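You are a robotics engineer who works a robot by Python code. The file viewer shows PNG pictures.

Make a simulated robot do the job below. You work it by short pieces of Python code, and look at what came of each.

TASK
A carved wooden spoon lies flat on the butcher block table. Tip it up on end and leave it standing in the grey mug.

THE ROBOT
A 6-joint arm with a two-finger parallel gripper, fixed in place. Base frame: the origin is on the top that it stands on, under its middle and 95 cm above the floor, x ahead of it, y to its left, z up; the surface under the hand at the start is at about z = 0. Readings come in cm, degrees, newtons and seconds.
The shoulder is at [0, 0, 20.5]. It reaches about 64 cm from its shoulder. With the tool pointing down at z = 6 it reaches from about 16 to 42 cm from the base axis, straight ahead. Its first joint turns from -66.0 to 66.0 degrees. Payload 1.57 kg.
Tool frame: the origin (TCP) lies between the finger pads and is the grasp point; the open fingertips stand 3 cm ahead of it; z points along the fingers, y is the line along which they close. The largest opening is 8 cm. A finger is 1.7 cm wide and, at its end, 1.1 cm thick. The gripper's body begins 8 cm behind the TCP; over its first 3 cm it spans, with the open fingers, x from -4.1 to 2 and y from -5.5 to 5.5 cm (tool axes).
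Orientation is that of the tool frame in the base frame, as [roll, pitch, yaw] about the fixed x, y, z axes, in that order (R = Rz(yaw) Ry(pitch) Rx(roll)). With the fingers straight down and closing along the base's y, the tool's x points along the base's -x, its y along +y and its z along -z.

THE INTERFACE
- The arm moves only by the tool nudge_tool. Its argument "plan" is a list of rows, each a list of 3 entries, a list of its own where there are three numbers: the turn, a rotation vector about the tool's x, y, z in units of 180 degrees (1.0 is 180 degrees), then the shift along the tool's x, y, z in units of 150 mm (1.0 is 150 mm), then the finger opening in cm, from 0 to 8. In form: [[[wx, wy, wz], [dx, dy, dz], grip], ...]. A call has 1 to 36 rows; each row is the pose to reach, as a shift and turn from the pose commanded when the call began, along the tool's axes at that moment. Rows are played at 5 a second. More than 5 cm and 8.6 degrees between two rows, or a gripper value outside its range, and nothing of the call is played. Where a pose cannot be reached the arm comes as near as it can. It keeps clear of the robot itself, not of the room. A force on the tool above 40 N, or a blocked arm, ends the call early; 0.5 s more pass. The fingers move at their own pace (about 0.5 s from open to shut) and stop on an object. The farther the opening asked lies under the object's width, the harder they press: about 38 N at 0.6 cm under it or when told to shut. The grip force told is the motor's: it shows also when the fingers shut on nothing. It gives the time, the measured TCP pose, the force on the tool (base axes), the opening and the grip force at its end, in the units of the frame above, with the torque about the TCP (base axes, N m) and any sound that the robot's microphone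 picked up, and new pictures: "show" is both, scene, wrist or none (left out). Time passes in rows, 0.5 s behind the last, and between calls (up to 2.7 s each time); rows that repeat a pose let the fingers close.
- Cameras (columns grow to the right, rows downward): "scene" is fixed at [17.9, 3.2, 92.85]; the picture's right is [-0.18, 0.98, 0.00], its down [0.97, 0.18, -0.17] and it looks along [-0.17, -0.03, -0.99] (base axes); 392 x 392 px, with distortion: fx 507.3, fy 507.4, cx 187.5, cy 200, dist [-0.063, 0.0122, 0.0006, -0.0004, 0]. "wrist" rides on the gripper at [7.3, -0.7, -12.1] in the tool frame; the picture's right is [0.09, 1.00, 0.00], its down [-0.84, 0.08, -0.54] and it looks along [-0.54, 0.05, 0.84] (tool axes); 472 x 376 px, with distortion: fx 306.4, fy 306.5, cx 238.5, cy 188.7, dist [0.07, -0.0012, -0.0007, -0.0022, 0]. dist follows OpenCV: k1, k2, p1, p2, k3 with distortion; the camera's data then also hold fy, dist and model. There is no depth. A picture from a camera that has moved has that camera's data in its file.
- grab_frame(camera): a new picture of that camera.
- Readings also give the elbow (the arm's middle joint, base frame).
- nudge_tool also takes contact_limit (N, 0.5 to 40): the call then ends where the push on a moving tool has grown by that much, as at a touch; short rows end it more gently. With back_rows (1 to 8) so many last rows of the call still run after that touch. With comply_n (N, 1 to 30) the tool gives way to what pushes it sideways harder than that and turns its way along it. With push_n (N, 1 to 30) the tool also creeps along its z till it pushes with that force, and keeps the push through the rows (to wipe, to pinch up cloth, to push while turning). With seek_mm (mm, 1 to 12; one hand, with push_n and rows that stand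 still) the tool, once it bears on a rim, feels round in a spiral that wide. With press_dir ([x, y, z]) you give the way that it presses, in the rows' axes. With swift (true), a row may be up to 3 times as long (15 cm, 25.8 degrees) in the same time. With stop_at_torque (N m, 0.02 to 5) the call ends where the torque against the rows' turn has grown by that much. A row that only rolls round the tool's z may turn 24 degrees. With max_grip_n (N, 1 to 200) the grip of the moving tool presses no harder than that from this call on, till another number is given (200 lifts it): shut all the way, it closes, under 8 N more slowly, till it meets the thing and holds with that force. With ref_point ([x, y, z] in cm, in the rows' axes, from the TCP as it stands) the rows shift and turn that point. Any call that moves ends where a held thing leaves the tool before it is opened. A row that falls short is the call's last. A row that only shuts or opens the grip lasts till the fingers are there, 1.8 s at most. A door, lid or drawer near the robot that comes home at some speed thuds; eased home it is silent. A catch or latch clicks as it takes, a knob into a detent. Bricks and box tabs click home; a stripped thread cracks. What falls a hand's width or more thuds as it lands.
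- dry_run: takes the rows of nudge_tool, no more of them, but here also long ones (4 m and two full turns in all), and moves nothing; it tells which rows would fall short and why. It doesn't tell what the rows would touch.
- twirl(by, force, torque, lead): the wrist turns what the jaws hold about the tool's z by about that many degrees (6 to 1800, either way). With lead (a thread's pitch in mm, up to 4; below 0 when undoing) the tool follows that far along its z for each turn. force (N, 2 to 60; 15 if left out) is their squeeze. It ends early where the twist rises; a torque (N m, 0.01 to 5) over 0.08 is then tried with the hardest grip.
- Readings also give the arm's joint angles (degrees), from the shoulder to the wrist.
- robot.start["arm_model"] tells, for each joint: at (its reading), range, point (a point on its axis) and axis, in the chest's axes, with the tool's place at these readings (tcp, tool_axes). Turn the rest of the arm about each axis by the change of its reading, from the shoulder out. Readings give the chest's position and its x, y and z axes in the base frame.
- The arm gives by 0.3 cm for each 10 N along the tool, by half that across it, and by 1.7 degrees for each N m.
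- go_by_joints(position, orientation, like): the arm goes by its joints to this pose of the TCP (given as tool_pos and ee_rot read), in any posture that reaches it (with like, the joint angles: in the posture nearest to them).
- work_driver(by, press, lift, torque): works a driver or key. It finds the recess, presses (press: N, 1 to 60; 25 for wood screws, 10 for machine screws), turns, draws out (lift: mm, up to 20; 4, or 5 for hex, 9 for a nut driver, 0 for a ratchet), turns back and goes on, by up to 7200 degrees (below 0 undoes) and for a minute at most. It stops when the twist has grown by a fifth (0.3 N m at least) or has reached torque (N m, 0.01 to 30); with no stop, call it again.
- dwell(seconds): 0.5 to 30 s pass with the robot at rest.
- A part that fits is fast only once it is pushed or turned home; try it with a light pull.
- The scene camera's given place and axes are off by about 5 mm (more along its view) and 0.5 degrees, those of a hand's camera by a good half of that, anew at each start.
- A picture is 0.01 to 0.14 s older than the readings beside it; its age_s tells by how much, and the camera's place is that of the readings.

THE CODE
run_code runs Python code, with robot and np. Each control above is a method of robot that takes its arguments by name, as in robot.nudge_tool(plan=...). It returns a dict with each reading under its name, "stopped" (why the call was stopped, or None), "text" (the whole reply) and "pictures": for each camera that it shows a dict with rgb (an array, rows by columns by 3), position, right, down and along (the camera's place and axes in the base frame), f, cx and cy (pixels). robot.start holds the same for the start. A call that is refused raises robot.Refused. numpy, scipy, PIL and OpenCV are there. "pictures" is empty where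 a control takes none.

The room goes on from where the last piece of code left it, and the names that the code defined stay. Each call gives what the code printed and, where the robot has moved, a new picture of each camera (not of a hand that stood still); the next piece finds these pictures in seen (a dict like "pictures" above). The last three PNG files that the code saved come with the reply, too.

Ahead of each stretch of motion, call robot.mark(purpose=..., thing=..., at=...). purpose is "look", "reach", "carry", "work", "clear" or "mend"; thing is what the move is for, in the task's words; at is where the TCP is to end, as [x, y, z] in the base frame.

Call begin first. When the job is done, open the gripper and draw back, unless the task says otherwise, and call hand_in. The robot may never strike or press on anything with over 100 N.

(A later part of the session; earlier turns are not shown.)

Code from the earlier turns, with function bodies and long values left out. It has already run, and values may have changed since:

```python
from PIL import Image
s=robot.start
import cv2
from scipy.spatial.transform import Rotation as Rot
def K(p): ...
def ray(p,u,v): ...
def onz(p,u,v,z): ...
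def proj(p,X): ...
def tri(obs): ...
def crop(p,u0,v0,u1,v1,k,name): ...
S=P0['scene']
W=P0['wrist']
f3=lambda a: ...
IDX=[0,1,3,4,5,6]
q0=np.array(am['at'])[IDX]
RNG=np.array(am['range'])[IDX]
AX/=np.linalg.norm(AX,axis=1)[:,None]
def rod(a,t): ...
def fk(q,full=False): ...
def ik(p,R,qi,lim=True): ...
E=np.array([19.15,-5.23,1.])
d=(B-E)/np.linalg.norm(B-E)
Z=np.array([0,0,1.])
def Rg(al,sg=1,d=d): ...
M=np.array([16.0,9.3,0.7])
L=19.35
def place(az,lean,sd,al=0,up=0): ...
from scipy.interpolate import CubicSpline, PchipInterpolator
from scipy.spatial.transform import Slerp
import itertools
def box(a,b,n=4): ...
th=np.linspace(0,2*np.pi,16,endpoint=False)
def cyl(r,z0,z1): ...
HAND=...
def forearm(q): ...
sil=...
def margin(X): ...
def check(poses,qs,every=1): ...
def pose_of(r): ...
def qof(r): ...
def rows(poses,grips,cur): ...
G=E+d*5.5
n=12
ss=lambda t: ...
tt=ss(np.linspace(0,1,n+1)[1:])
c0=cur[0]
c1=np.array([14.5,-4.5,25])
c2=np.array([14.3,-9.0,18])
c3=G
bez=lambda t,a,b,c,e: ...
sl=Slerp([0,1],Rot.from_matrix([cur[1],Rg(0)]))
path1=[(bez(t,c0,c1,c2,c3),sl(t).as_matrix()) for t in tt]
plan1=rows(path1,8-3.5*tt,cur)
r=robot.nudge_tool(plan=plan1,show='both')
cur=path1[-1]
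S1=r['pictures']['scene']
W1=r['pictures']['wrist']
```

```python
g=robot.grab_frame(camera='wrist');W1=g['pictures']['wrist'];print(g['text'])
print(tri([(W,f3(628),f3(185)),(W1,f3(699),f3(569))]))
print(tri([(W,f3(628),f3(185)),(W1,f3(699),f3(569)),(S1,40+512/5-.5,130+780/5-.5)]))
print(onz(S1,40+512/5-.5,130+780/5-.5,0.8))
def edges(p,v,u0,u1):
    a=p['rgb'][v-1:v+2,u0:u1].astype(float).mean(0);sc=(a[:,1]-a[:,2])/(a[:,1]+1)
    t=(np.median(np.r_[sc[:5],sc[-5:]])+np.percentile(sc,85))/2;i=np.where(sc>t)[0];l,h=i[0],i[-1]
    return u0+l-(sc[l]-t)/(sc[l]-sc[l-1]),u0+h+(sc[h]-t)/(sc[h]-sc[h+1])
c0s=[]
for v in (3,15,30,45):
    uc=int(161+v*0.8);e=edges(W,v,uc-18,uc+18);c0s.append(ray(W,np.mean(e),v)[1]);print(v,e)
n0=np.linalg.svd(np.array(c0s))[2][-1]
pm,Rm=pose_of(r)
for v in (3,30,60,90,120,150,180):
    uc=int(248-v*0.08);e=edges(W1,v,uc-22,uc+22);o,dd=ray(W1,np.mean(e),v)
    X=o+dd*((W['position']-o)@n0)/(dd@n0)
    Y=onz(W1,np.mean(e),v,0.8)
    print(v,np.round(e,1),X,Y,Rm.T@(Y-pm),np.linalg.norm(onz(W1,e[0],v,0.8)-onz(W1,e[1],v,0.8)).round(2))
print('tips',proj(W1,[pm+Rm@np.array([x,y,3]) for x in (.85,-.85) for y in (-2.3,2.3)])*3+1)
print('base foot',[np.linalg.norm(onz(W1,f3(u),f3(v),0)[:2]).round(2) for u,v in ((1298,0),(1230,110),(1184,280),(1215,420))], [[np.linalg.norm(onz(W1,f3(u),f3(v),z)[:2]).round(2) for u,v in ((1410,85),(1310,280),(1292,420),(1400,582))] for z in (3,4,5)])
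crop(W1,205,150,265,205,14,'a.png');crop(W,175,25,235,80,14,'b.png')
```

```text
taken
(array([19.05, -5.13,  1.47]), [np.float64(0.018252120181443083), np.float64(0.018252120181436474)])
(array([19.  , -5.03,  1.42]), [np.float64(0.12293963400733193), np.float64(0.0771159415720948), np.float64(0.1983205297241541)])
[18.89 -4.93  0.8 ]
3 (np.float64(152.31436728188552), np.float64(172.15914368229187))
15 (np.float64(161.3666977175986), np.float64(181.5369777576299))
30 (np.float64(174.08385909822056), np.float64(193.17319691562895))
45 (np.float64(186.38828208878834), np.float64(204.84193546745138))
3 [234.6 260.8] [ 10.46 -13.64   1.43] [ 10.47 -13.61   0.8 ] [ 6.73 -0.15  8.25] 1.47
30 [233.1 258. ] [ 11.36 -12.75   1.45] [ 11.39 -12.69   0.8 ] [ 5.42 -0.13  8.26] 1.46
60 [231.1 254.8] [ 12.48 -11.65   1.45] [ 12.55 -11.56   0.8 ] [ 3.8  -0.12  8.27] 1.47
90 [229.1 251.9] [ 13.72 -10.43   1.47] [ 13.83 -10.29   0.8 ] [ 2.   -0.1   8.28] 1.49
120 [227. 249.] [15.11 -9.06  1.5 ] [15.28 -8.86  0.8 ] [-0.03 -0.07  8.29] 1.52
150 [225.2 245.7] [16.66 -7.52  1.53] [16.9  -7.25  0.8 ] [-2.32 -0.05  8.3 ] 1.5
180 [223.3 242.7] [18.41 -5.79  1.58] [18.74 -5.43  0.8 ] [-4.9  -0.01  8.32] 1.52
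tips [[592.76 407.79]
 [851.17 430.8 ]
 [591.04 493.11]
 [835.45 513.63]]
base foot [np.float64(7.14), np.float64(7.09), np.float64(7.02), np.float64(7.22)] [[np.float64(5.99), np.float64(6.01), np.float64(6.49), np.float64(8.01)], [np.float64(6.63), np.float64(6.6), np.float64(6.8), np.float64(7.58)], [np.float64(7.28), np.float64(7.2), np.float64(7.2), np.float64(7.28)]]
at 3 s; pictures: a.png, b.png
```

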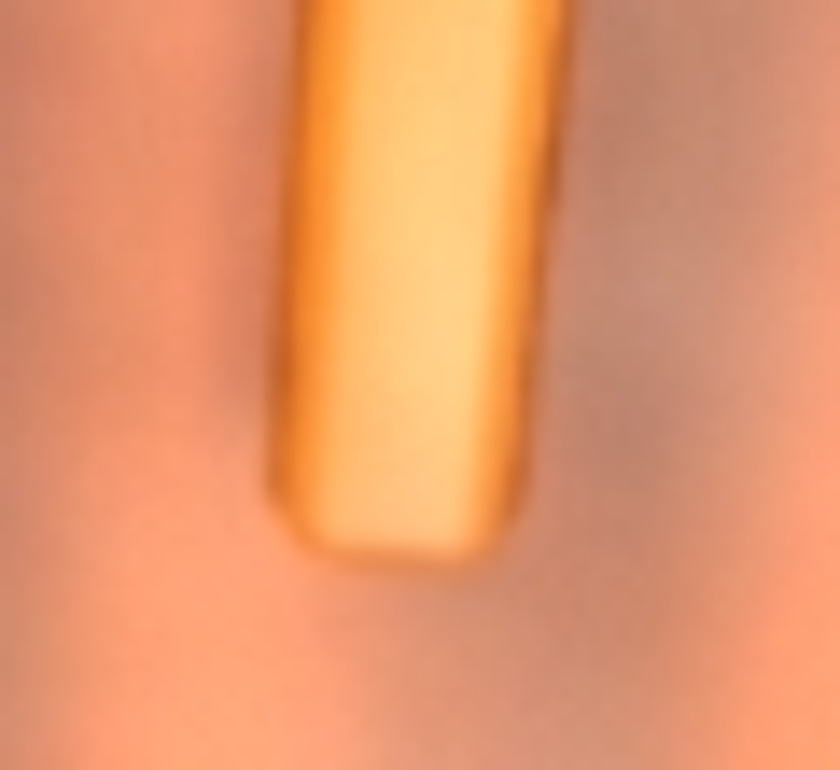

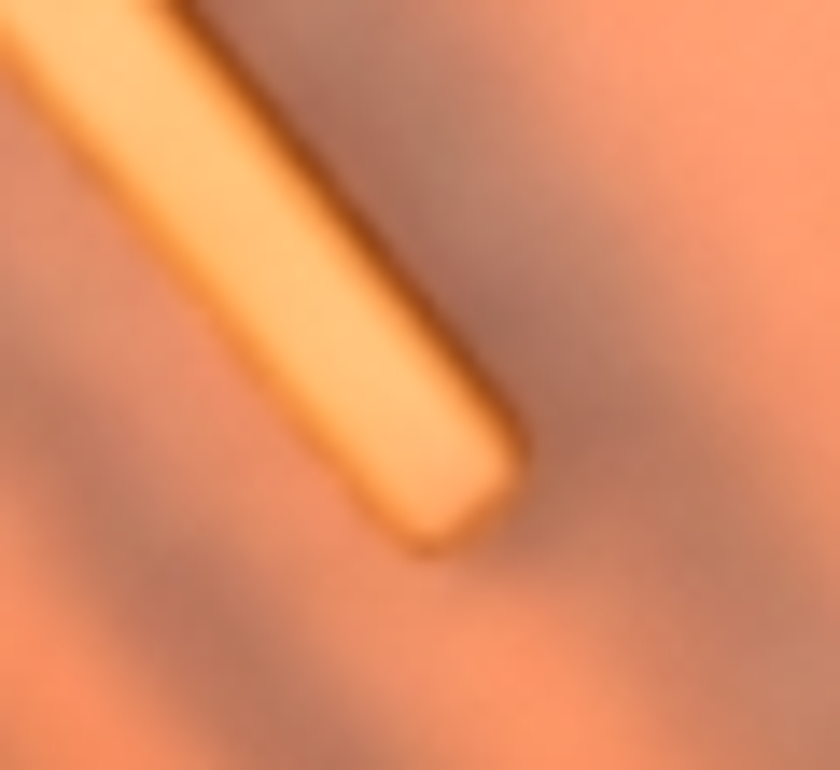

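```python
Gp=np.array([15.15,-9.05,3.3]);RG=Rg(0)
tt=ss(np.linspace(0,1,7)[1:])
path2=[(cur[0]+(Gp-cur[0])*t,RG) for t in tt]
r=robot.nudge_tool(plan=rows(path2,4.5-1.3*tt,cur),show='wrist');print(r['text']);cur=path2[-1]
W2=r['pictures']['wrist'];r2=r
if r['stopped'] is None and abs(r['force'][2])<4:
    r=robot.nudge_tool(plan=rows([cur],0,cur),show='both');print(r['text'])
    W3=r['pictures']['wrist'];S3=r['pictures']['scene'];r3=r
    crop(W3,120,0,360,300,4,'b.png');crop(S3,40,130,300,360,5,'c.png')
crop(W2,120,0,360,300,4,'a.png')
```

```text
time_s: 4.6
tool_pos: [15.14, -8.89, 3.25]
ee_rot: [-179.7, -0.1, -135.9]
force: [0.9, -0.1, 0.0]
wrist_torque: [-0.03, 0.0, -0.01]
opening: 3.22
grasp_force: 0.0
joint angles: [17.0, 14.1, 0.0, 144.8, -0.4, 21.0, -60.7]
elbow: [7.65, -2.24, 42.06]
joints allow a turn about the tool's z of: [230.0, -110.0]
chest position: [-0.01, 0.02, 20.52]
chest axes: [[1.0, 0.0, 0.0], [0.0, 1.0, 0.0], [0.0, 0.0, 1.0]]
time_s: 5.1
tool_pos: [15.14, -8.89, 3.24]
ee_rot: [-179.8, -0.1, -135.9]
force: [-0.8, -0.7, -0.8]
mean force: [-0.32, 0.12, -0.07]
wrist_torque: [-0.01, -0.01, -0.01]
opening: 2.89
grasp_force: 38.1
joint angles: [17.0, 14.2, 0.0, 144.8, -0.4, 21.0, -60.6]
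elbow: [7.65, -2.24, 42.06]
joints allow a turn about the tool's z of: [230.0, -110.0]
chest position: [-0.01, 0.02, 20.52]
chest axes: [[1.0, 0.0, 0.0], [0.0, 1.0, 0.0], [0.0, 0.0, 1.0]]
at 5 s; pictures: scene, wrist, b.png, c.png, a.png
```

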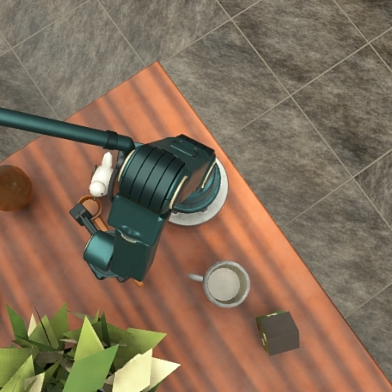

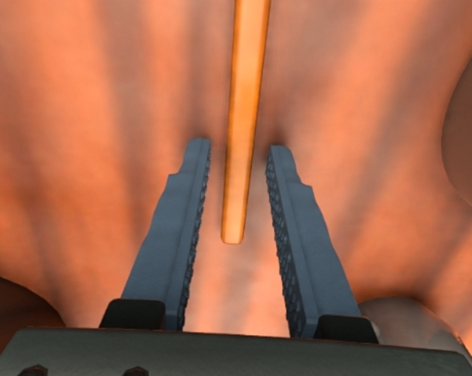

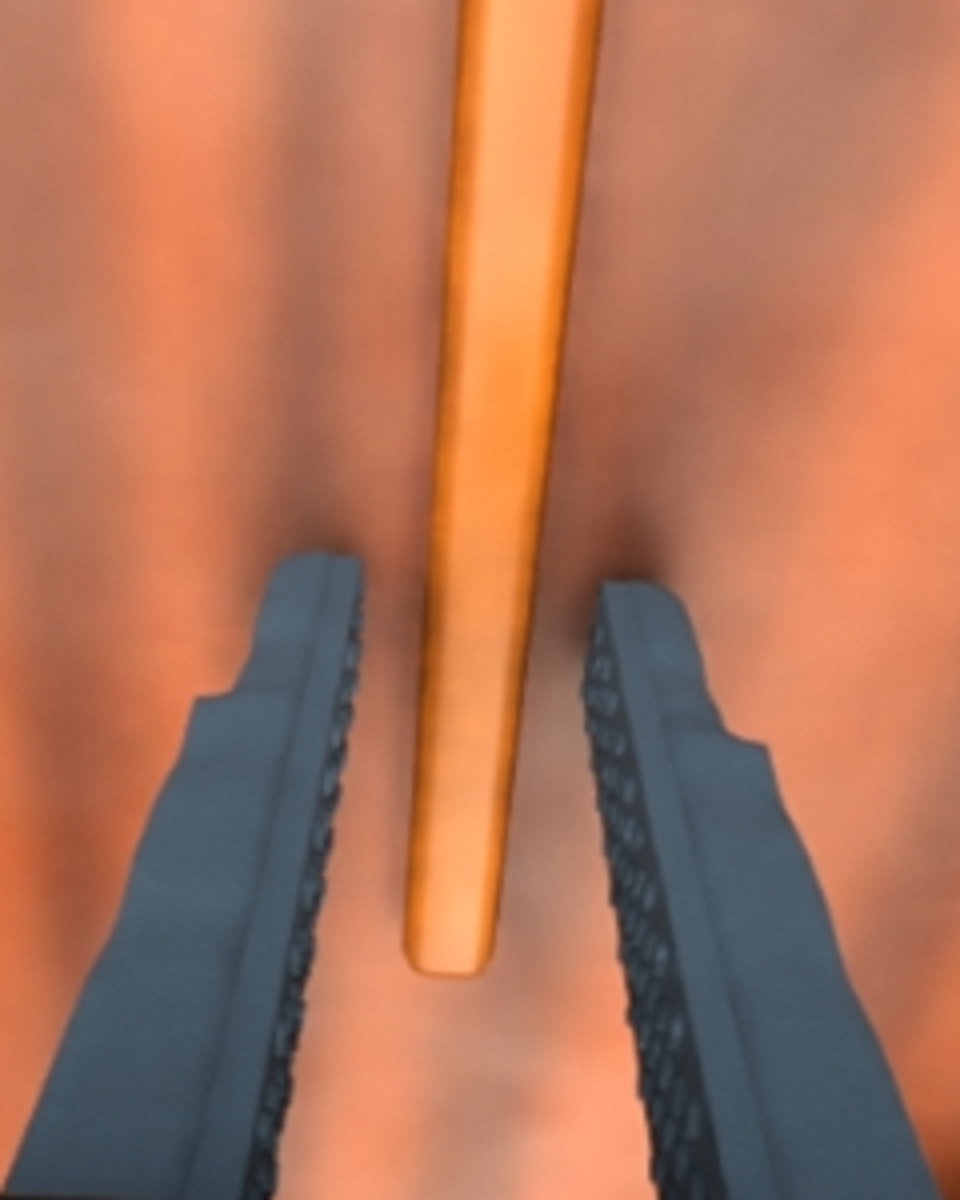

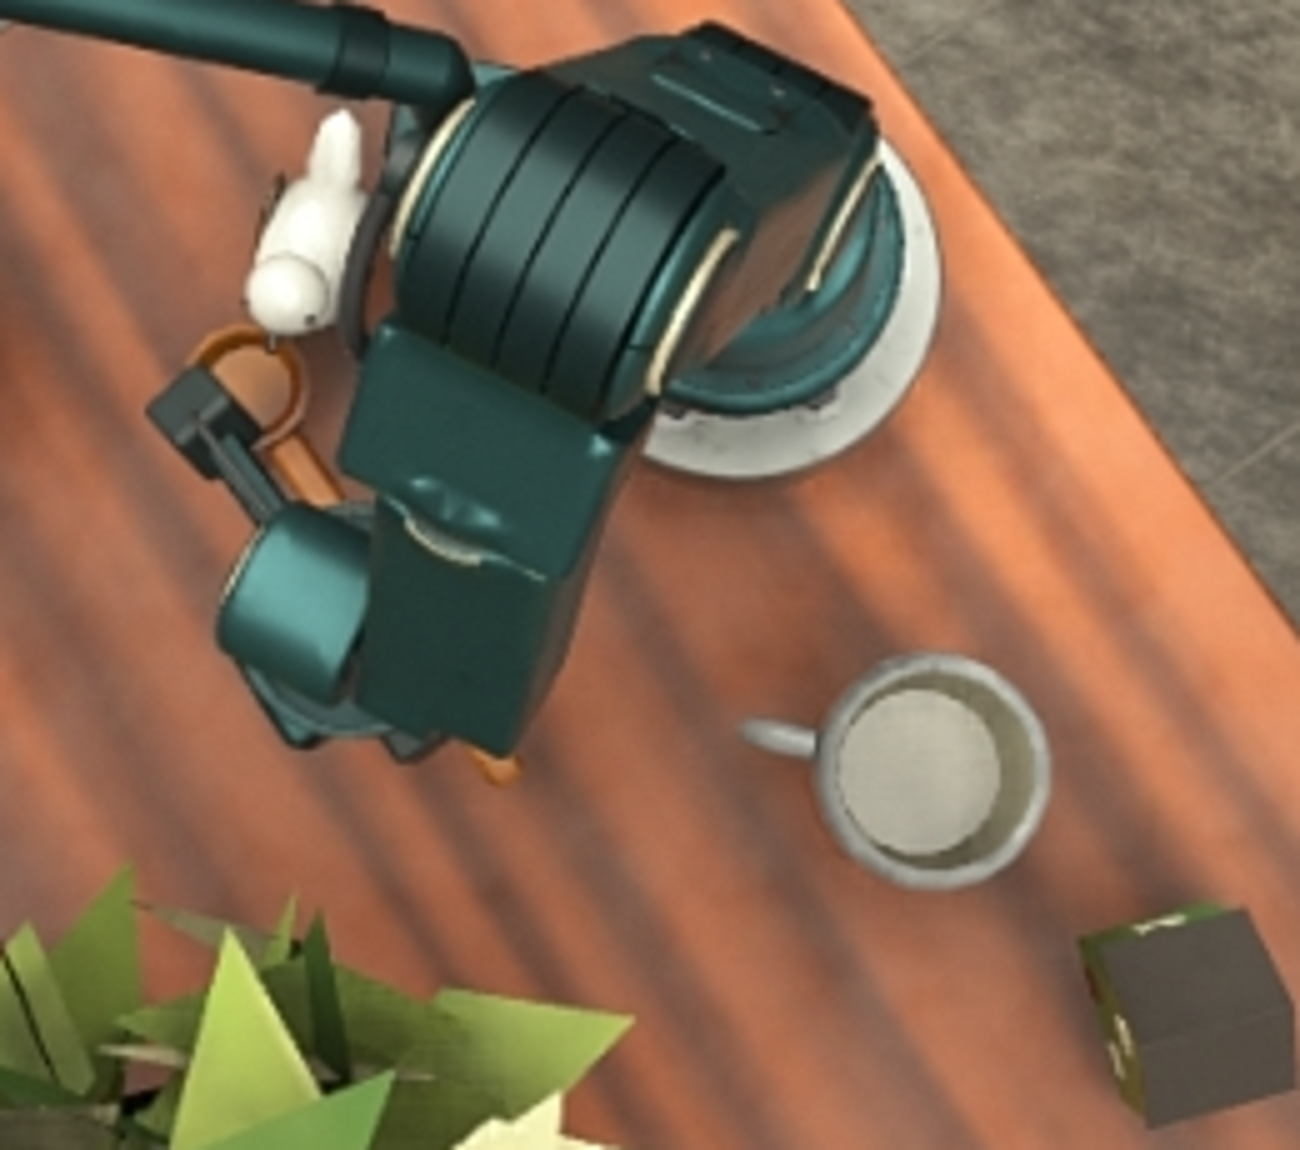

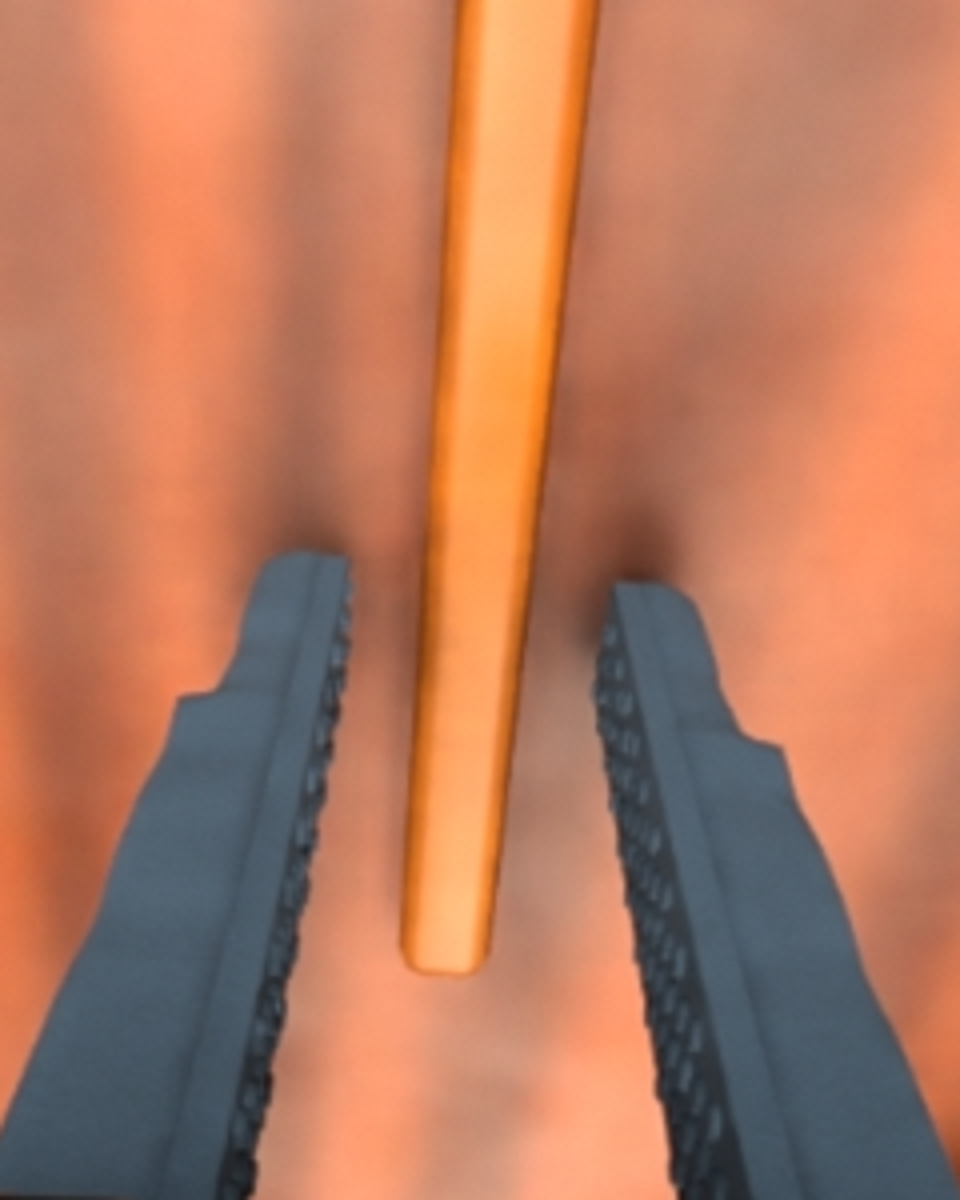

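```python
r=robot.dwell(seconds=0.5);print(r['text']);r3=r
W3=robot.grab_frame(camera='wrist')['pictures']['wrist'];S3=robot.grab_frame(camera='scene')['pictures']['scene']
crop(W3,120,0,360,300,4,'b.png')
print(tri([(W,175+487/14-.5,25+517/14-.5),(W1,205+395/14-.5,150+562/14-.5),(W2,120+444/4-.5,974/4-.5)]))
```

```text
time_s: 5.6
tool_pos: [15.14, -8.89, 3.24]
ee_rot: [-179.7, -0.1, -135.9]
force: [0.2, 0.2, -0.5]
mean force: [-0.31, 0.16, 0.32]
wrist_torque: [0.01, 0.0, 0.04]
opening: 2.89
grasp_force: 38.0
joint angles: [17.0, 14.1, 0.0, 144.8, -0.4, 20.9, -60.7]
elbow: [7.65, -2.24, 42.06]
chest position: [-0.01, 0.02, 20.52]
chest axes: [[1.0, 0.0, 0.0], [0.0, 1.0, 0.0], [0.0, 0.0, 1.0]]
(array([19.06, -5.11,  1.54]), [np.float64(0.01620479045076895), np.float64(0.04603633919173603), np.float64(0.0508406406422966)])
at 6 s; pictures: scene, wrist, b.png
```

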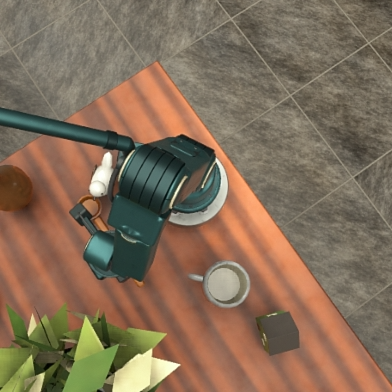

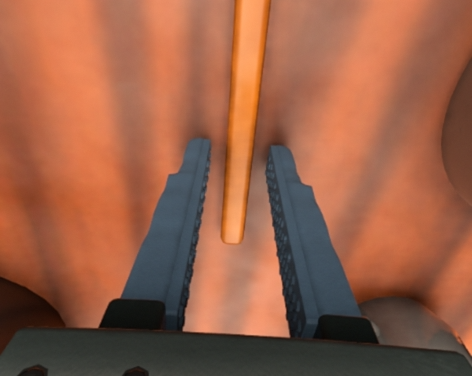

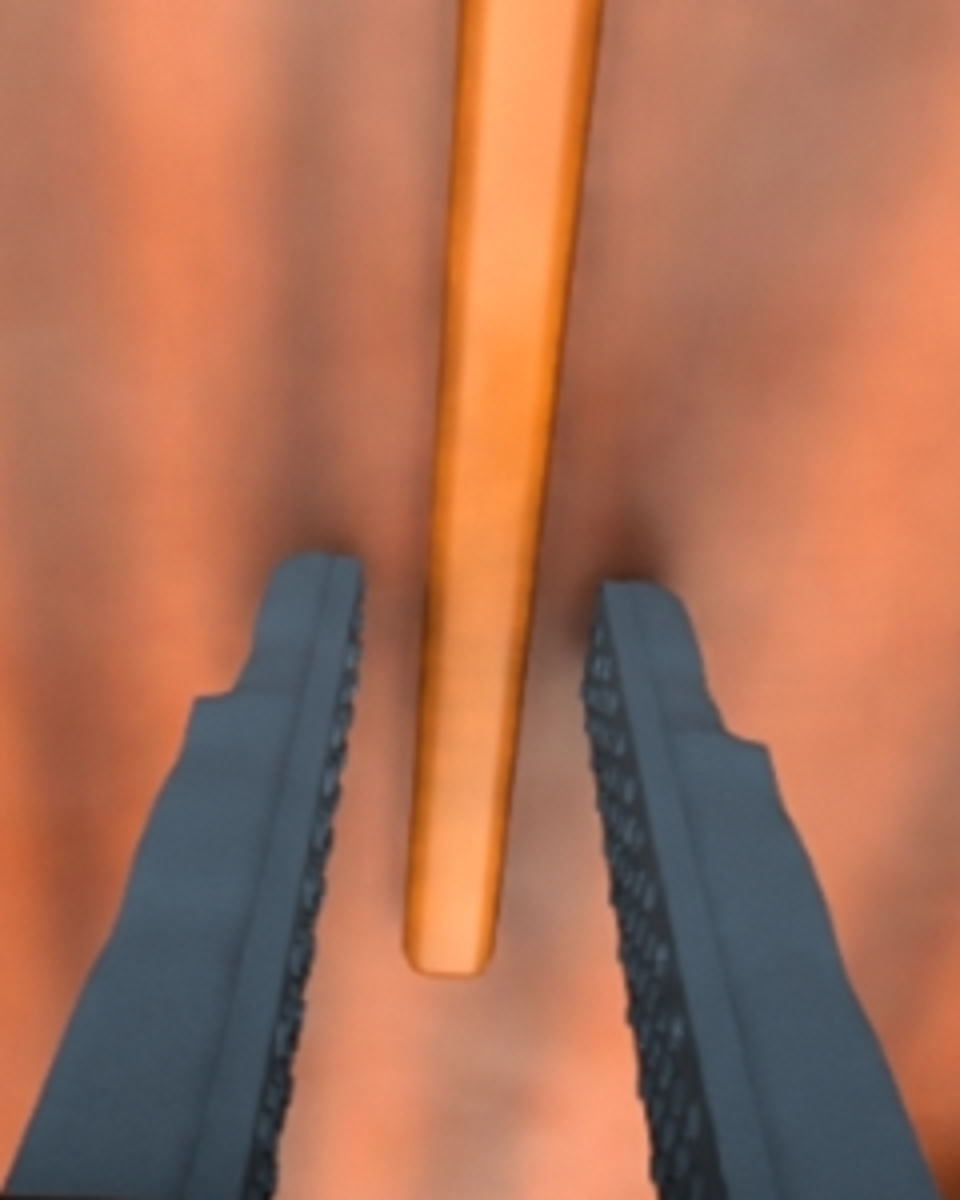

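```python
for v in (3,40,80,120,160,200,230):
    uc=int(252-v*0.085);e2=edges(W2,v,uc-25,uc+25) ;e3=edges(W3,v,uc-25,uc+25);print(v,np.round(e2,2),np.round(e3,2),round(np.mean(e3)-np.mean(e2),2))
gr=lambda p:cv2.GaussianBlur(cv2.cvtColor(p['rgb'],cv2.COLOR_RGB2GRAY).astype(np.float32),(0,0),1.0)
a,b=gr(W2),gr(W3)
for nm,(u0,v0,u1,v1) in dict(left=(10,10,170,130),right=(330,10,470,220),pot=(0,262,70,322),mug=(385,280,465,330),handle=(222,0,285,110),hend=(215,215,255,255)).items():
    wm=np.eye(2,3,dtype=np.float32)
    try:
        cc,wm=cv2.findTransformECC(a[v0:v1,u0:u1].copy(),b[v0:v1,u0:u1].copy(),wm,cv2.MOTION_TRANSLATION);print(nm,round(cc,3),wm[:,2])
    except Exception as ex: print(nm,'fail')
df=np.clip(128+4*(W3['rgb'].astype(float)*W2['rgb'].mean((0,1))/W3['rgb'].mean((0,1))-W2['rgb']),0,255).astype(np.uint8)
Image.fromarray(df).resize((1416,1128),Image.BICUBIC).save('a.png')
crop(S3,60,180,160,300,9,'b.png')
```

```text
3 [233.16 269.4 ] [234.08 270.27] 0.89
40 [230.94 264.93] [232.   265.87] 1.0
80 [228.7  260.53] [229.52 261.52] 0.91
120 [226.29 255.73] [227.03 256.83] 0.92
160 [223.48 251.12] [224.25 252.18] 0.92
200 [221.12 246.47] [222.25 247.43] 1.04
230 [219.25 242.93] [220.18 243.93] 0.97
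left 0.991 [-0.09  0.88]
right 0.998 [0.04 0.13]
pot 0.999 [-0.17  0.28]
mug 0.992 [0.06 0.24]
handle 0.996 [0.83 2.1 ]
hend 0.964 [0.97 0.18]
at 6 s; pictures: a.png, b.png
```

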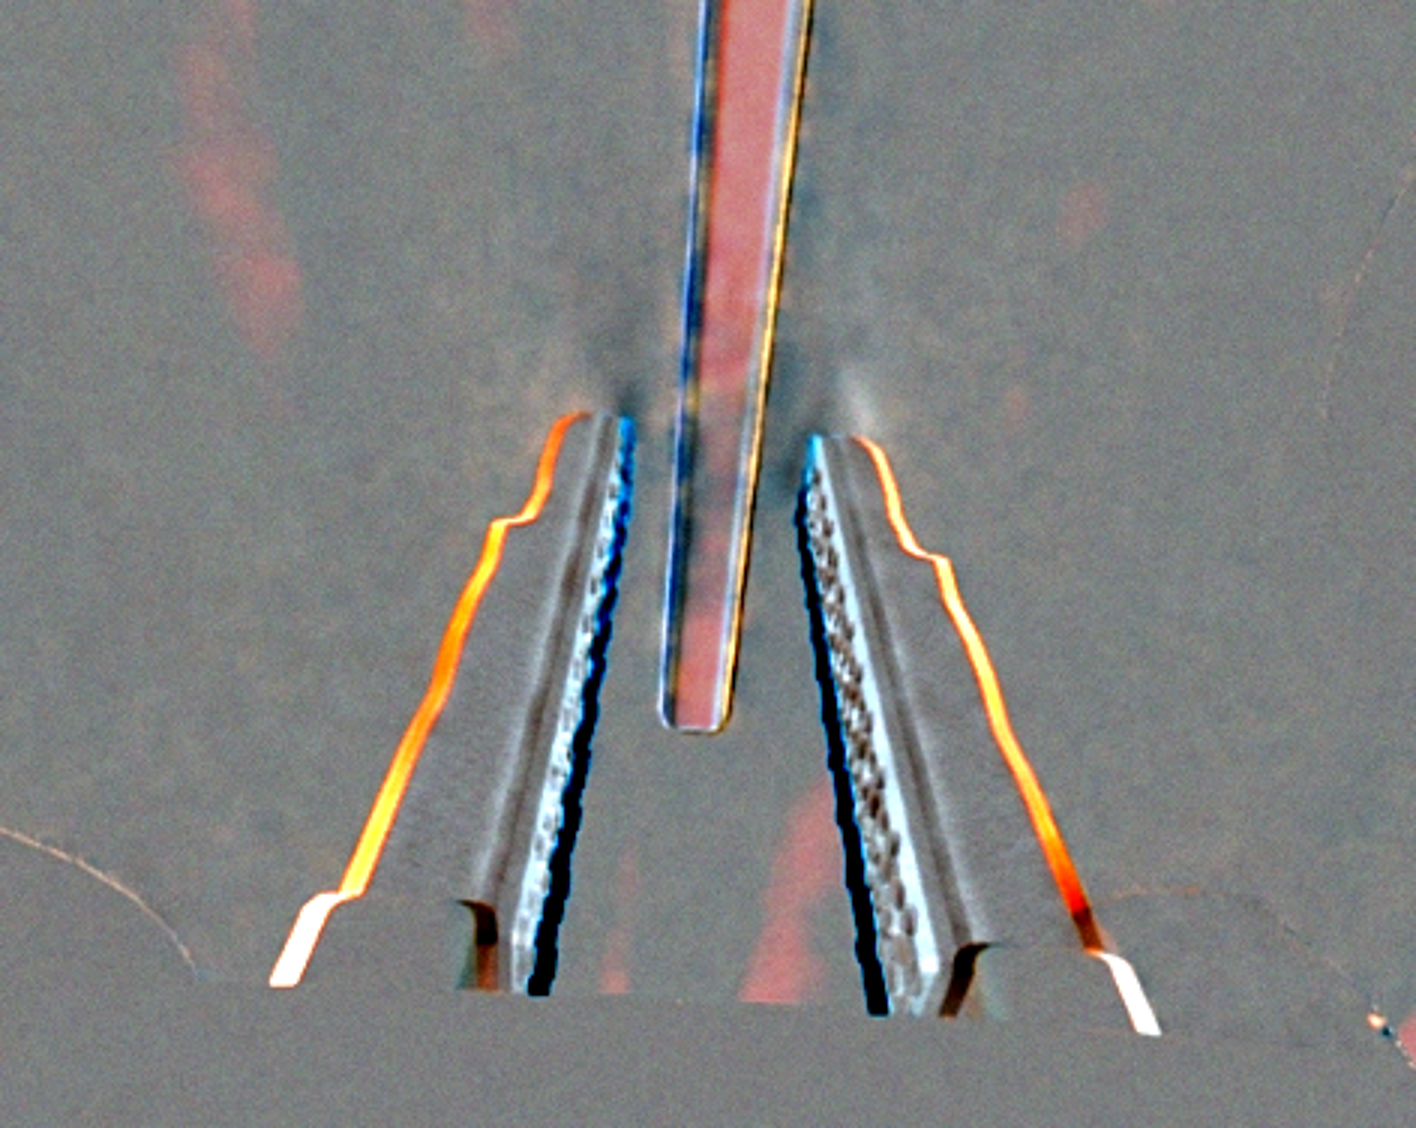

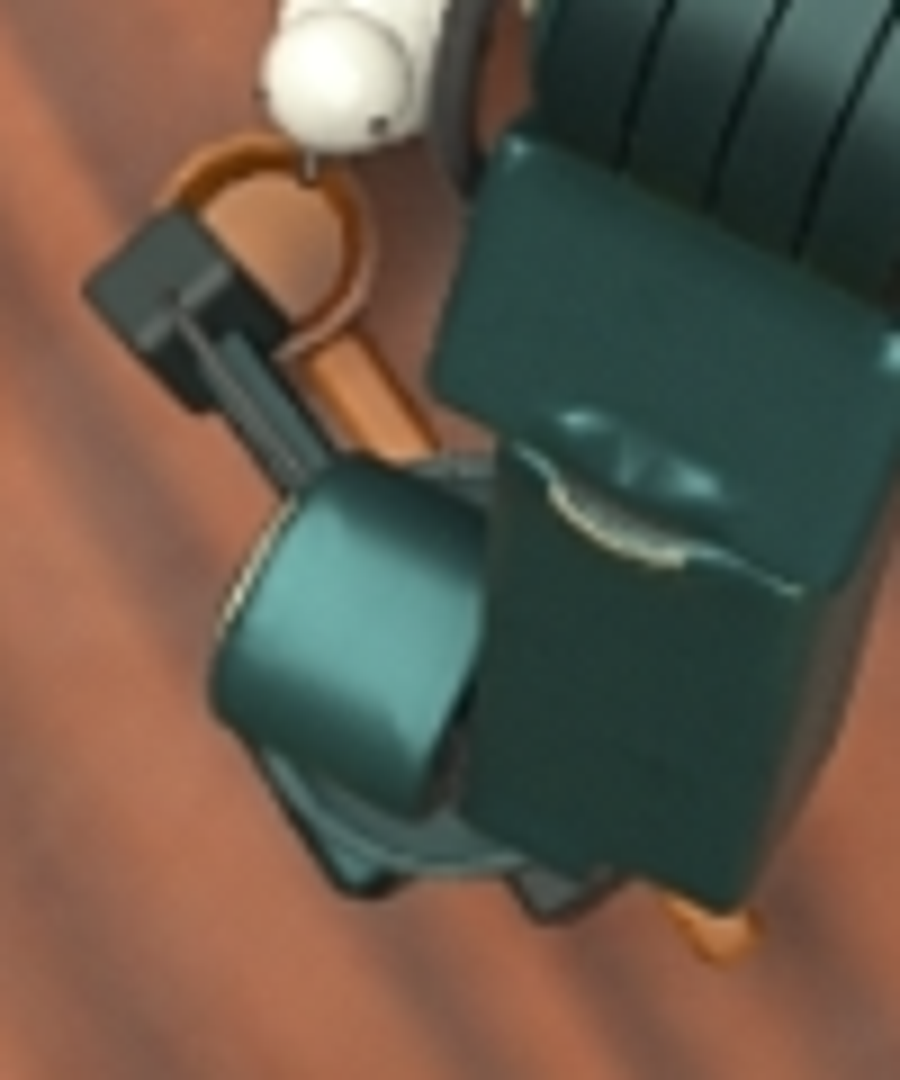

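```python
def circ(P):
    P=np.array(P)[:,:2];A=np.c_[2*P,np.ones(len(P))];x=np.linalg.lstsq(A,(P**2).sum(1),rcond=None)[0];rr=np.sqrt(x[2]+x[:2]@x[:2]);return x[:2],round(rr,2),round(np.std(np.linalg.norm(P-x[:2],axis=1)),3)
inner=[(810,142),(915,138),(1000,165),(1068,230),(1102,315),(1105,410),(1080,510),(1030,605),(955,690),(870,748),(775,780),(680,782),(595,760),(530,705),(492,625),(485,530),(500,430),(535,335),(610,250),(700,188)]
for z in (9,9.5,10,10.5): print(z,circ([onz(W,270+u/8-.5,v/8-.5,z) for u,v in inner]))
sp=lambda u,v,z:onz(S1,40+u/5-.5,130+v/5-.5,z)
print('plate',circ([sp(u,v,5) for u,v in ((640,448),(690,471),(745,479),(810,467),(870,431),(918,370),(941,280),(930,205),(888,140))]))
print('handle end',sp(512,780,1.5))
crop(S1,198,255,258,315,16,'a.png')
```

```text
9 (array([16.3 ,  9.65]), np.float64(3.35), np.float64(0.031))
9.5 (array([16.22,  9.45]), np.float64(3.29), np.float64(0.03))
10 (array([16.15,  9.24]), np.float64(3.23), np.float64(0.03))
10.5 (array([16.07,  9.04]), np.float64(3.18), np.float64(0.029))
plate (array([ 0.12, -0.03]), np.float64(7.18), np.float64(0.06))
handle end [18.89 -4.87  1.5 ]
at 6 s; pictures: a.png
```

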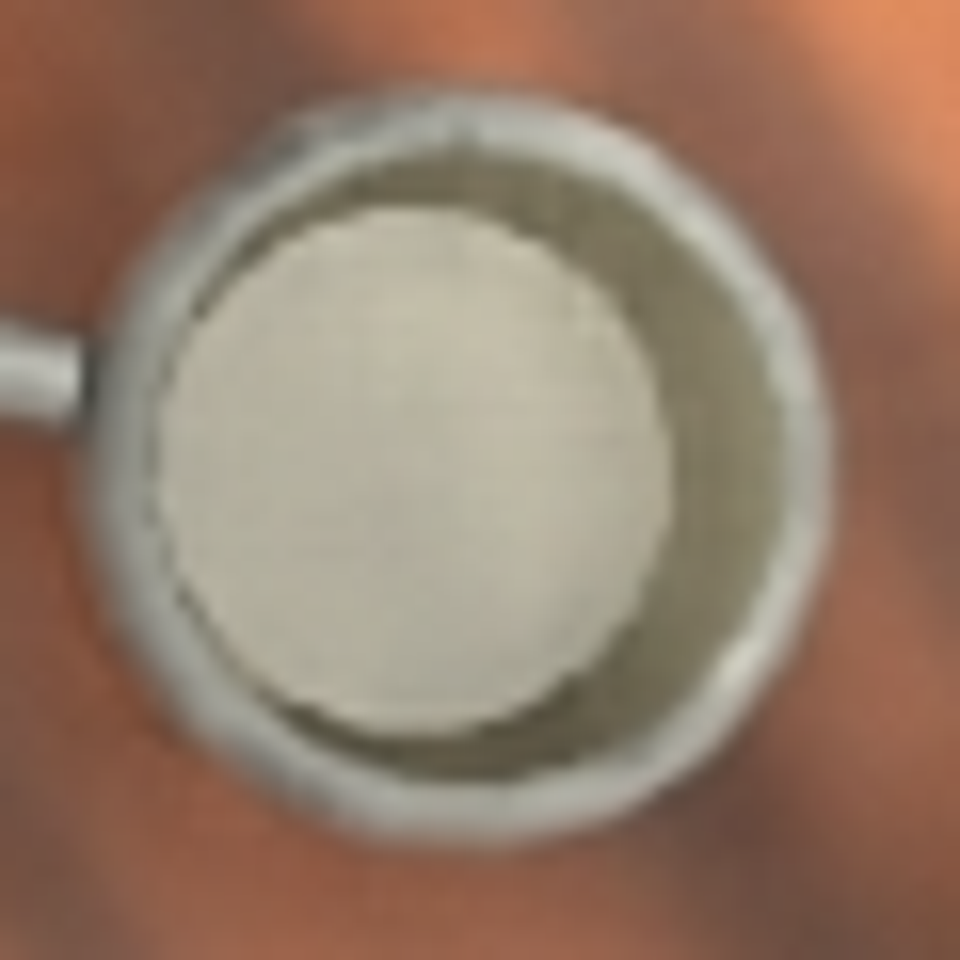

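```python
mp=lambda u,v,z:onz(S1,198+u/16-.5,255+v/16-.5,z)
print('rim',circ([mp(u,v,10) for u,v in ((465,152),(600,180),(700,250),(768,360),(785,470),(755,600),(680,705),(580,765),(470,785),(340,755),(240,685),(175,580),(155,470),(190,320),(260,230),(360,170))]))
for z in (0.5,1,2,3):print('floor',z,circ([mp(u,v,z) for u,v in ((415,205),(560,250),(650,360),(675,480),(630,620),(520,715),(410,737),(300,705),(215,300),(300,228))]))
MC=np.array([16.1,9.35,0.])
TIP=np.array([13.9,0,2.2])
def Rof(az,sw):
    h=np.array([np.cos(np.radians(az)),np.sin(np.radians(az)),0]);a=np.radians(sw)
    z=-Z*np.cos(a)+h*np.sin(a);x=-h*np.cos(a)-Z*np.sin(a);return np.c_[x,np.cross(z,x),z]
az0=np.degrees(np.arctan2(-d[1],-d[0]));AZ=86;SW=76
hF=np.array([np.cos(np.radians(AZ)),np.sin(np.radians(AZ)),0]);RF=Rof(AZ,SW)
pPre=MC-0.55*hF+Z*11.3-RF@TIP;pFin=MC-0.9*hF+Z*0.7-RF@TIP;print(pPre,pFin)
kt=np.array([0,2,5,8,12,16,20,24,28])
kv=np.array([[*Gp,az0,0],[15.35,-8.9,4.0,az0+2,0],[15.8,-8.6,5.6,az0+15,1],[15.8,-7.3,10,az0+30,6],[15.7,-3,17,83,23],[15.8,2.8,23,AZ,45],[16.0,7.5,26.1,AZ,64],[16.1,9.6,26.3,AZ,74],[*pPre,AZ,SW]])
cs=CubicSpline(kt,kv,bc_type='clamped')
path3=[(cs(t)[:3],Rof(*cs(t)[3:])) for t in range(1,29)]
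qq=check(path3+[(pPre+(pFin-pPre)*t,RF) for t in (.33,.66,1,1.08)],qof(r3))
for i,(p,R) in enumerate(path3): print(i,'bowl',p+R@np.array([11.6,0,2.2]),'tip',p+R@TIP,'cam',p+R@np.array([8.5,-.7,-12.5]),cs(i+1)[3:])
print(robot.dry_run(plan=rows(path3+[(pPre+(pFin-pPre)*t,RF) for t in (.33,.66,1,1.08)],0,cur))['text'])
```

```text
rim (array([16.05,  9.33]), np.float64(3.18), np.float64(0.016))
floor 0.5 (array([15.98,  9.41]), np.float64(2.95), np.float64(0.019))
floor 1 (array([15.99,  9.38]), np.float64(2.93), np.float64(0.019))
floor 2 (array([16.01,  9.31]), np.float64(2.9), np.float64(0.018))
floor 3 (array([16.03,  9.25]), np.float64(2.87), np.float64(0.018))
[16.15 10.03 25.32] [16.12  9.68 14.72]
0 [15.21 -9.    3.54] [ 17.  14. 144.  -0.  22. -62.] dq 1 lim 3.1 plant hand 1.5 arm 3.9
1 [15.35 -8.9   4.  ] [ 17.  13. 143.  -0.  24. -63.] dq 2 lim 3.7 plant hand 1.3 arm 3.7
2 [15.52 -8.83  4.4 ] [ 17.  12. 143.   0.  25. -66.] dq 3 lim 4.4 plant hand 1.0 arm 3.5
3 [15.68 -8.75  4.86] [ 17.  11. 142.   1.  27. -71.] dq 5 lim 5.2 plant hand 0.9 arm 3.2
4 [15.8 -8.6  5.6] [ 17.   9. 141.   2.  30. -78.] dq 6 lim 6.3 plant hand 0.9 arm 3.0
5 [15.84 -8.33  6.78] [ 17.   6. 139.   4.  35. -85.] dq 7 lim 7.9 plant hand 1.2 arm 2.7
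6 [15.84 -7.91  8.3 ] [ 18.   3. 137.   6.  41. -92.] dq 7 lim 10.2 plant hand 1.6 arm 2.5
7 [15.8 -7.3 10. ] [ 19.  -0. 134.   8.  47. -99.] dq 7 lim 13.3 plant hand 1.7 arm 2.4
8 [15.76 -6.48 11.76] [  21.   -3.  130.   11.   55. -105.] dq 7 lim 16.9 plant hand 1.7 arm 2.4
9 [15.73 -5.47 13.52] [  22.   -5.  126.   15.   62. -110.] dq 7 lim 20.9 plant hand 1.7 arm 2.4
10 [15.71 -4.3  15.27] [  24.   -6.  122.   18.   69. -113.] dq 7 lim 24.9 plant hand 1.8 arm 2.4
11 [15.7 -3.  17. ] [  26.   -6.  118.   22.   76. -116.] dq 7 lim 28.6 plant hand 1.8 arm 2.8
12 [15.71 -1.59 18.67] [  28.   -6.  115.   26.   83. -118.] dq 6 lim 31.9 plant hand 1.8 arm 3.2
13 [15.73 -0.13 20.26] [  29.   -6.  112.   31.   89. -119.] dq 6 lim 26.4 plant hand 1.8 arm 2.9
14 [15.76  1.35 21.72] [  30.   -5.  111.   35.   93. -119.] dq 5 lim 21.6 plant hand 1.7 arm 2.7
15 [15.8  2.8 23. ] [  31.   -5.  110.   40.   97. -119.] dq 4 lim 17.9 plant hand 1.8 arm 2.6
16 [15.85  4.17 24.08] [  31.   -5.  110.   44.  100. -120.] dq 4 lim 15.2 plant hand 1.8 arm 2.5
17 [15.9   5.43 24.95] [  31.   -4.  111.   48.  102. -120.] dq 4 lim 13.4 plant hand 2.2 arm 2.5
18 [15.95  6.55 25.62] [  32.   -4.  113.   52.  103. -121.] dq 4 lim 12.3 plant hand 2.3 arm 2.5
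19 [16.   7.5 26.1] [  32.   -4.  115.   55.  103. -122.] dq 3 lim 11.7 plant hand 2.3 arm 2.6
20 [16.03  8.26 26.39] [  31.   -3.  116.   58.  104. -123.] dq 3 lim 11.4 plant hand 2.3 arm 2.6
21 [16.06  8.85 26.51] [  31.   -2.  118.   60.  104. -125.] dq 2 lim 11.3 plant hand 2.4 arm 2.6
22 [16.08  9.29 26.48] [  31.   -1.  120.   61.  104. -126.] dq 2 lim 11.5 plant hand 2.4 arm 2.6
23 [16.1  9.6 26.3] [  31.   -0.  121.   62.  103. -128.] dq 2 lim 11.8 plant hand 2.4 arm 2.6
24 [16.12  9.81 26.01] [  31.    1.  122.   62.  103. -130.] dq 2 lim 12.3 plant hand 2.4 arm 2.6
25 [16.13  9.94 25.69] [  30.    2.  123.   63.  102. -131.] dq 2 lim 12.9 plant hand 2.4 arm 2.6
26 [16.14 10.01 25.43] [  30.    2.  124.   63.  102. -133.] dq 1 lim 13.4 plant hand 2.5 arm 2.5
27 [16.15 10.03 25.32] [  30.    3.  124.   63.  101. -133.] dq 0 lim 13.6 plant hand 2.5 arm 2.5
28 [16.14  9.91 21.82] [  30.   10.  129.   61.   96. -144.] dq 11 lim 18.2 plant hand 2.8 arm 2.2
29 [16.13  9.8  18.32] [  30.   20.  131.   60.   90. -155.] dq 11 lim 15.6 plant hand 3.1 arm 2.1
30 [16.12  9.68 14.72] [  31.   31.  132.   61.   84. -165.] dq 11 lim 7.2 plant hand 3.5 arm 2.1
31 [16.12  9.65 13.87] [  31.   34.  132.   61.   83. -167.] dq 3 lim 5.0 plant hand 3.6 arm 2.2
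0 bowl [  6.95 -17.14   1.34] tip [  5.31 -18.76   1.34] cam [  9.65 -15.46  16.04] [44.61 -0.01]
1 bowl [  7.32 -17.27   1.8 ] tip [  5.73 -18.94   1.8 ] cam [  9.97 -15.52  16.5 ] [46.22  0.  ]
2 bowl [  7.98 -17.64   2.18] tip [  6.49 -19.39   2.18] cam [ 10.51 -15.76  16.89] [49.45  0.1 ]
3 bowl [  8.87 -18.12   2.58] tip [  7.52 -19.98   2.56] cam [ 11.2 -16.1  17.3] [53.97  0.4 ]
4 bowl [  9.88 -18.53   3.2 ] tip [  8.71 -20.51   3.16] cam [ 11.94 -16.45  17.95] [59.22  1.  ]
5 bowl [ 10.91 -18.74   4.17] tip [  9.93 -20.82   4.09] cam [ 12.65 -16.71  18.97] [64.65  2.02]
6 bowl [ 11.89 -18.64   5.37] tip [ 11.09 -20.8    5.22] cam [ 13.29 -16.86  20.23] [69.8   3.63]
7 bowl [ 12.72 -18.18   6.6 ] tip [ 12.1  -20.38   6.36] cam [ 13.82 -16.88  21.54] [74.22  6.  ]
8 bowl [ 13.37 -17.32   7.72] tip [ 12.88 -19.53   7.35] cam [ 14.21 -16.79  22.73] [77.56  9.25]
9 bowl [ 13.85 -16.09   8.71] tip [ 13.46 -18.3    8.19] cam [ 14.48 -16.57  23.73] [79.98 13.28]
10 bowl [ 14.21 -14.56   9.61] tip [ 13.9  -16.72   8.9 ] cam [ 14.68 -16.21  24.55] [81.71 17.92]
11 bowl [ 14.5  -12.75  10.44] tip [ 14.25 -14.85   9.54] cam [ 14.85 -15.7   25.19] [83. 23.]
12 bowl [ 14.76 -10.71  11.23] tip [ 14.55 -12.72  10.13] cam [ 15.02 -15.01  25.63] [84.07 28.37]
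13 bowl [14.98 -8.49 11.96] tip [ 14.82 -10.39  10.68] cam [ 15.18 -14.16  25.89] [84.94 33.91]
14 bowl [15.18 -6.18 12.64] tip [15.04 -7.95 11.18] cam [ 15.34 -13.17  25.96] [85.59 39.49]
15 bowl [15.34 -3.83 13.24] tip [15.22 -5.45 11.62] cam [ 15.46 -12.06  25.83] [86. 45.]
16 bowl [15.47 -1.53 13.75] tip [15.37 -3.   11.98] cam [ 15.55 -10.89  25.52] [86.18 50.32]
17 bowl [15.58  0.65 14.16] tip [15.5  -0.65 12.27] cam [15.6  -9.7  25.07] [86.18 55.34]
18 bowl [15.69  2.65 14.48] tip [15.61  1.5  12.49] cam [15.63 -8.54 24.53] [86.1  59.94]
19 bowl [15.78  4.4  14.71] tip [15.71  3.39 12.64] cam [15.65 -7.47 23.94] [86. 64.]
20 bowl [15.86  5.85 14.84] tip [15.8   4.97 12.71] cam [15.69 -6.56 23.34] [85.95 67.43]
21 bowl [15.93  7.   14.85] tip [15.88  6.22 12.69] cam [15.73 -5.8  22.74] [85.95 70.22]
22 bowl [15.98  7.88 14.75] tip [15.93  7.19 12.56] cam [15.76 -5.21 22.15] [85.97 72.4 ]
23 bowl [16.02  8.52 14.54] tip [15.98  7.89 12.33] cam [15.8  -4.77 21.57] [86. 74.]
24 bowl [16.06  8.95 14.24] tip [16.02  8.36 12.01] cam [15.82 -4.47 21.02] [86.01 75.05]
25 bowl [16.08  9.2  13.91] tip [16.04  8.63 11.68] cam [15.84 -4.29 20.55] [86.01 75.66]
26 bowl [16.1   9.32 13.64] tip [16.06  8.77 11.41] cam [15.85 -4.2  20.22] [86.   75.93]
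27 bowl [16.1   9.36 13.53] tip [16.06  8.8  11.3 ] cam [15.86 -4.17 20.1 ] [86. 76.]
every row is in reach
at 6 s; pictures: scene, wrist
```

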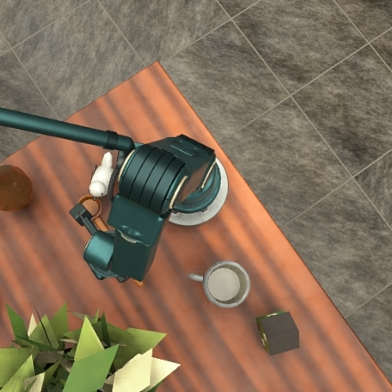

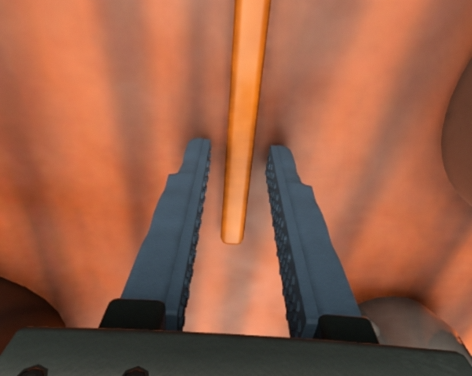

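```python
robot.mark(purpose="carry",thing="wooden spoon",at=pFin.round(1).tolist())
r=robot.nudge_tool(plan=rows(path3[:6],0,cur),show='both');print(r['text']);cur=path3[5];r4=r
W4=r['pictures']['wrist'];S4=r['pictures']['scene']
for v in (3,40,80,200,230):
    uc=int(252-v*0.085);print(v,np.round(edges(W3,v,uc-25,uc+25),2),np.round(edges(W4,v,uc-25,uc+25),2))
crop(W4,120,0,360,300,4,'a.png');crop(S4,40,130,300,360,5,'b.png')
```

```text
time_s: 7.4
tool_pos: [15.76, -8.29, 6.92]
ee_rot: [179.9, 2.1, -115.3]
force: [0.5, 0.1, -0.9]
wrist_torque: [0.01, 0.0, 0.01]
opening: 2.89
grasp_force: 37.8
joint angles: [16.9, 5.4, 0.0, 139.3, 3.7, 35.2, -84.6]
elbow: [4.5, -1.11, 43.08]
joints allow a turn about the tool's z of: [250.0, -90.0]
chest position: [-0.01, 0.02, 20.52]
chest axes: [[1.0, 0.0, 0.0], [0.0, 1.0, 0.0], [0.0, 0.0, 1.0]]
3 [234.08 270.27] [234.06 270.33]
40 [232.   265.87] [232.12 266.17]
80 [229.52 261.52] [229.68 261.73]
200 [222.25 247.43] [222.36 247.63]
230 [220.18 243.93] [220.09 243.99]
at 7 s; pictures: scene, wrist, a.png, b.png
```

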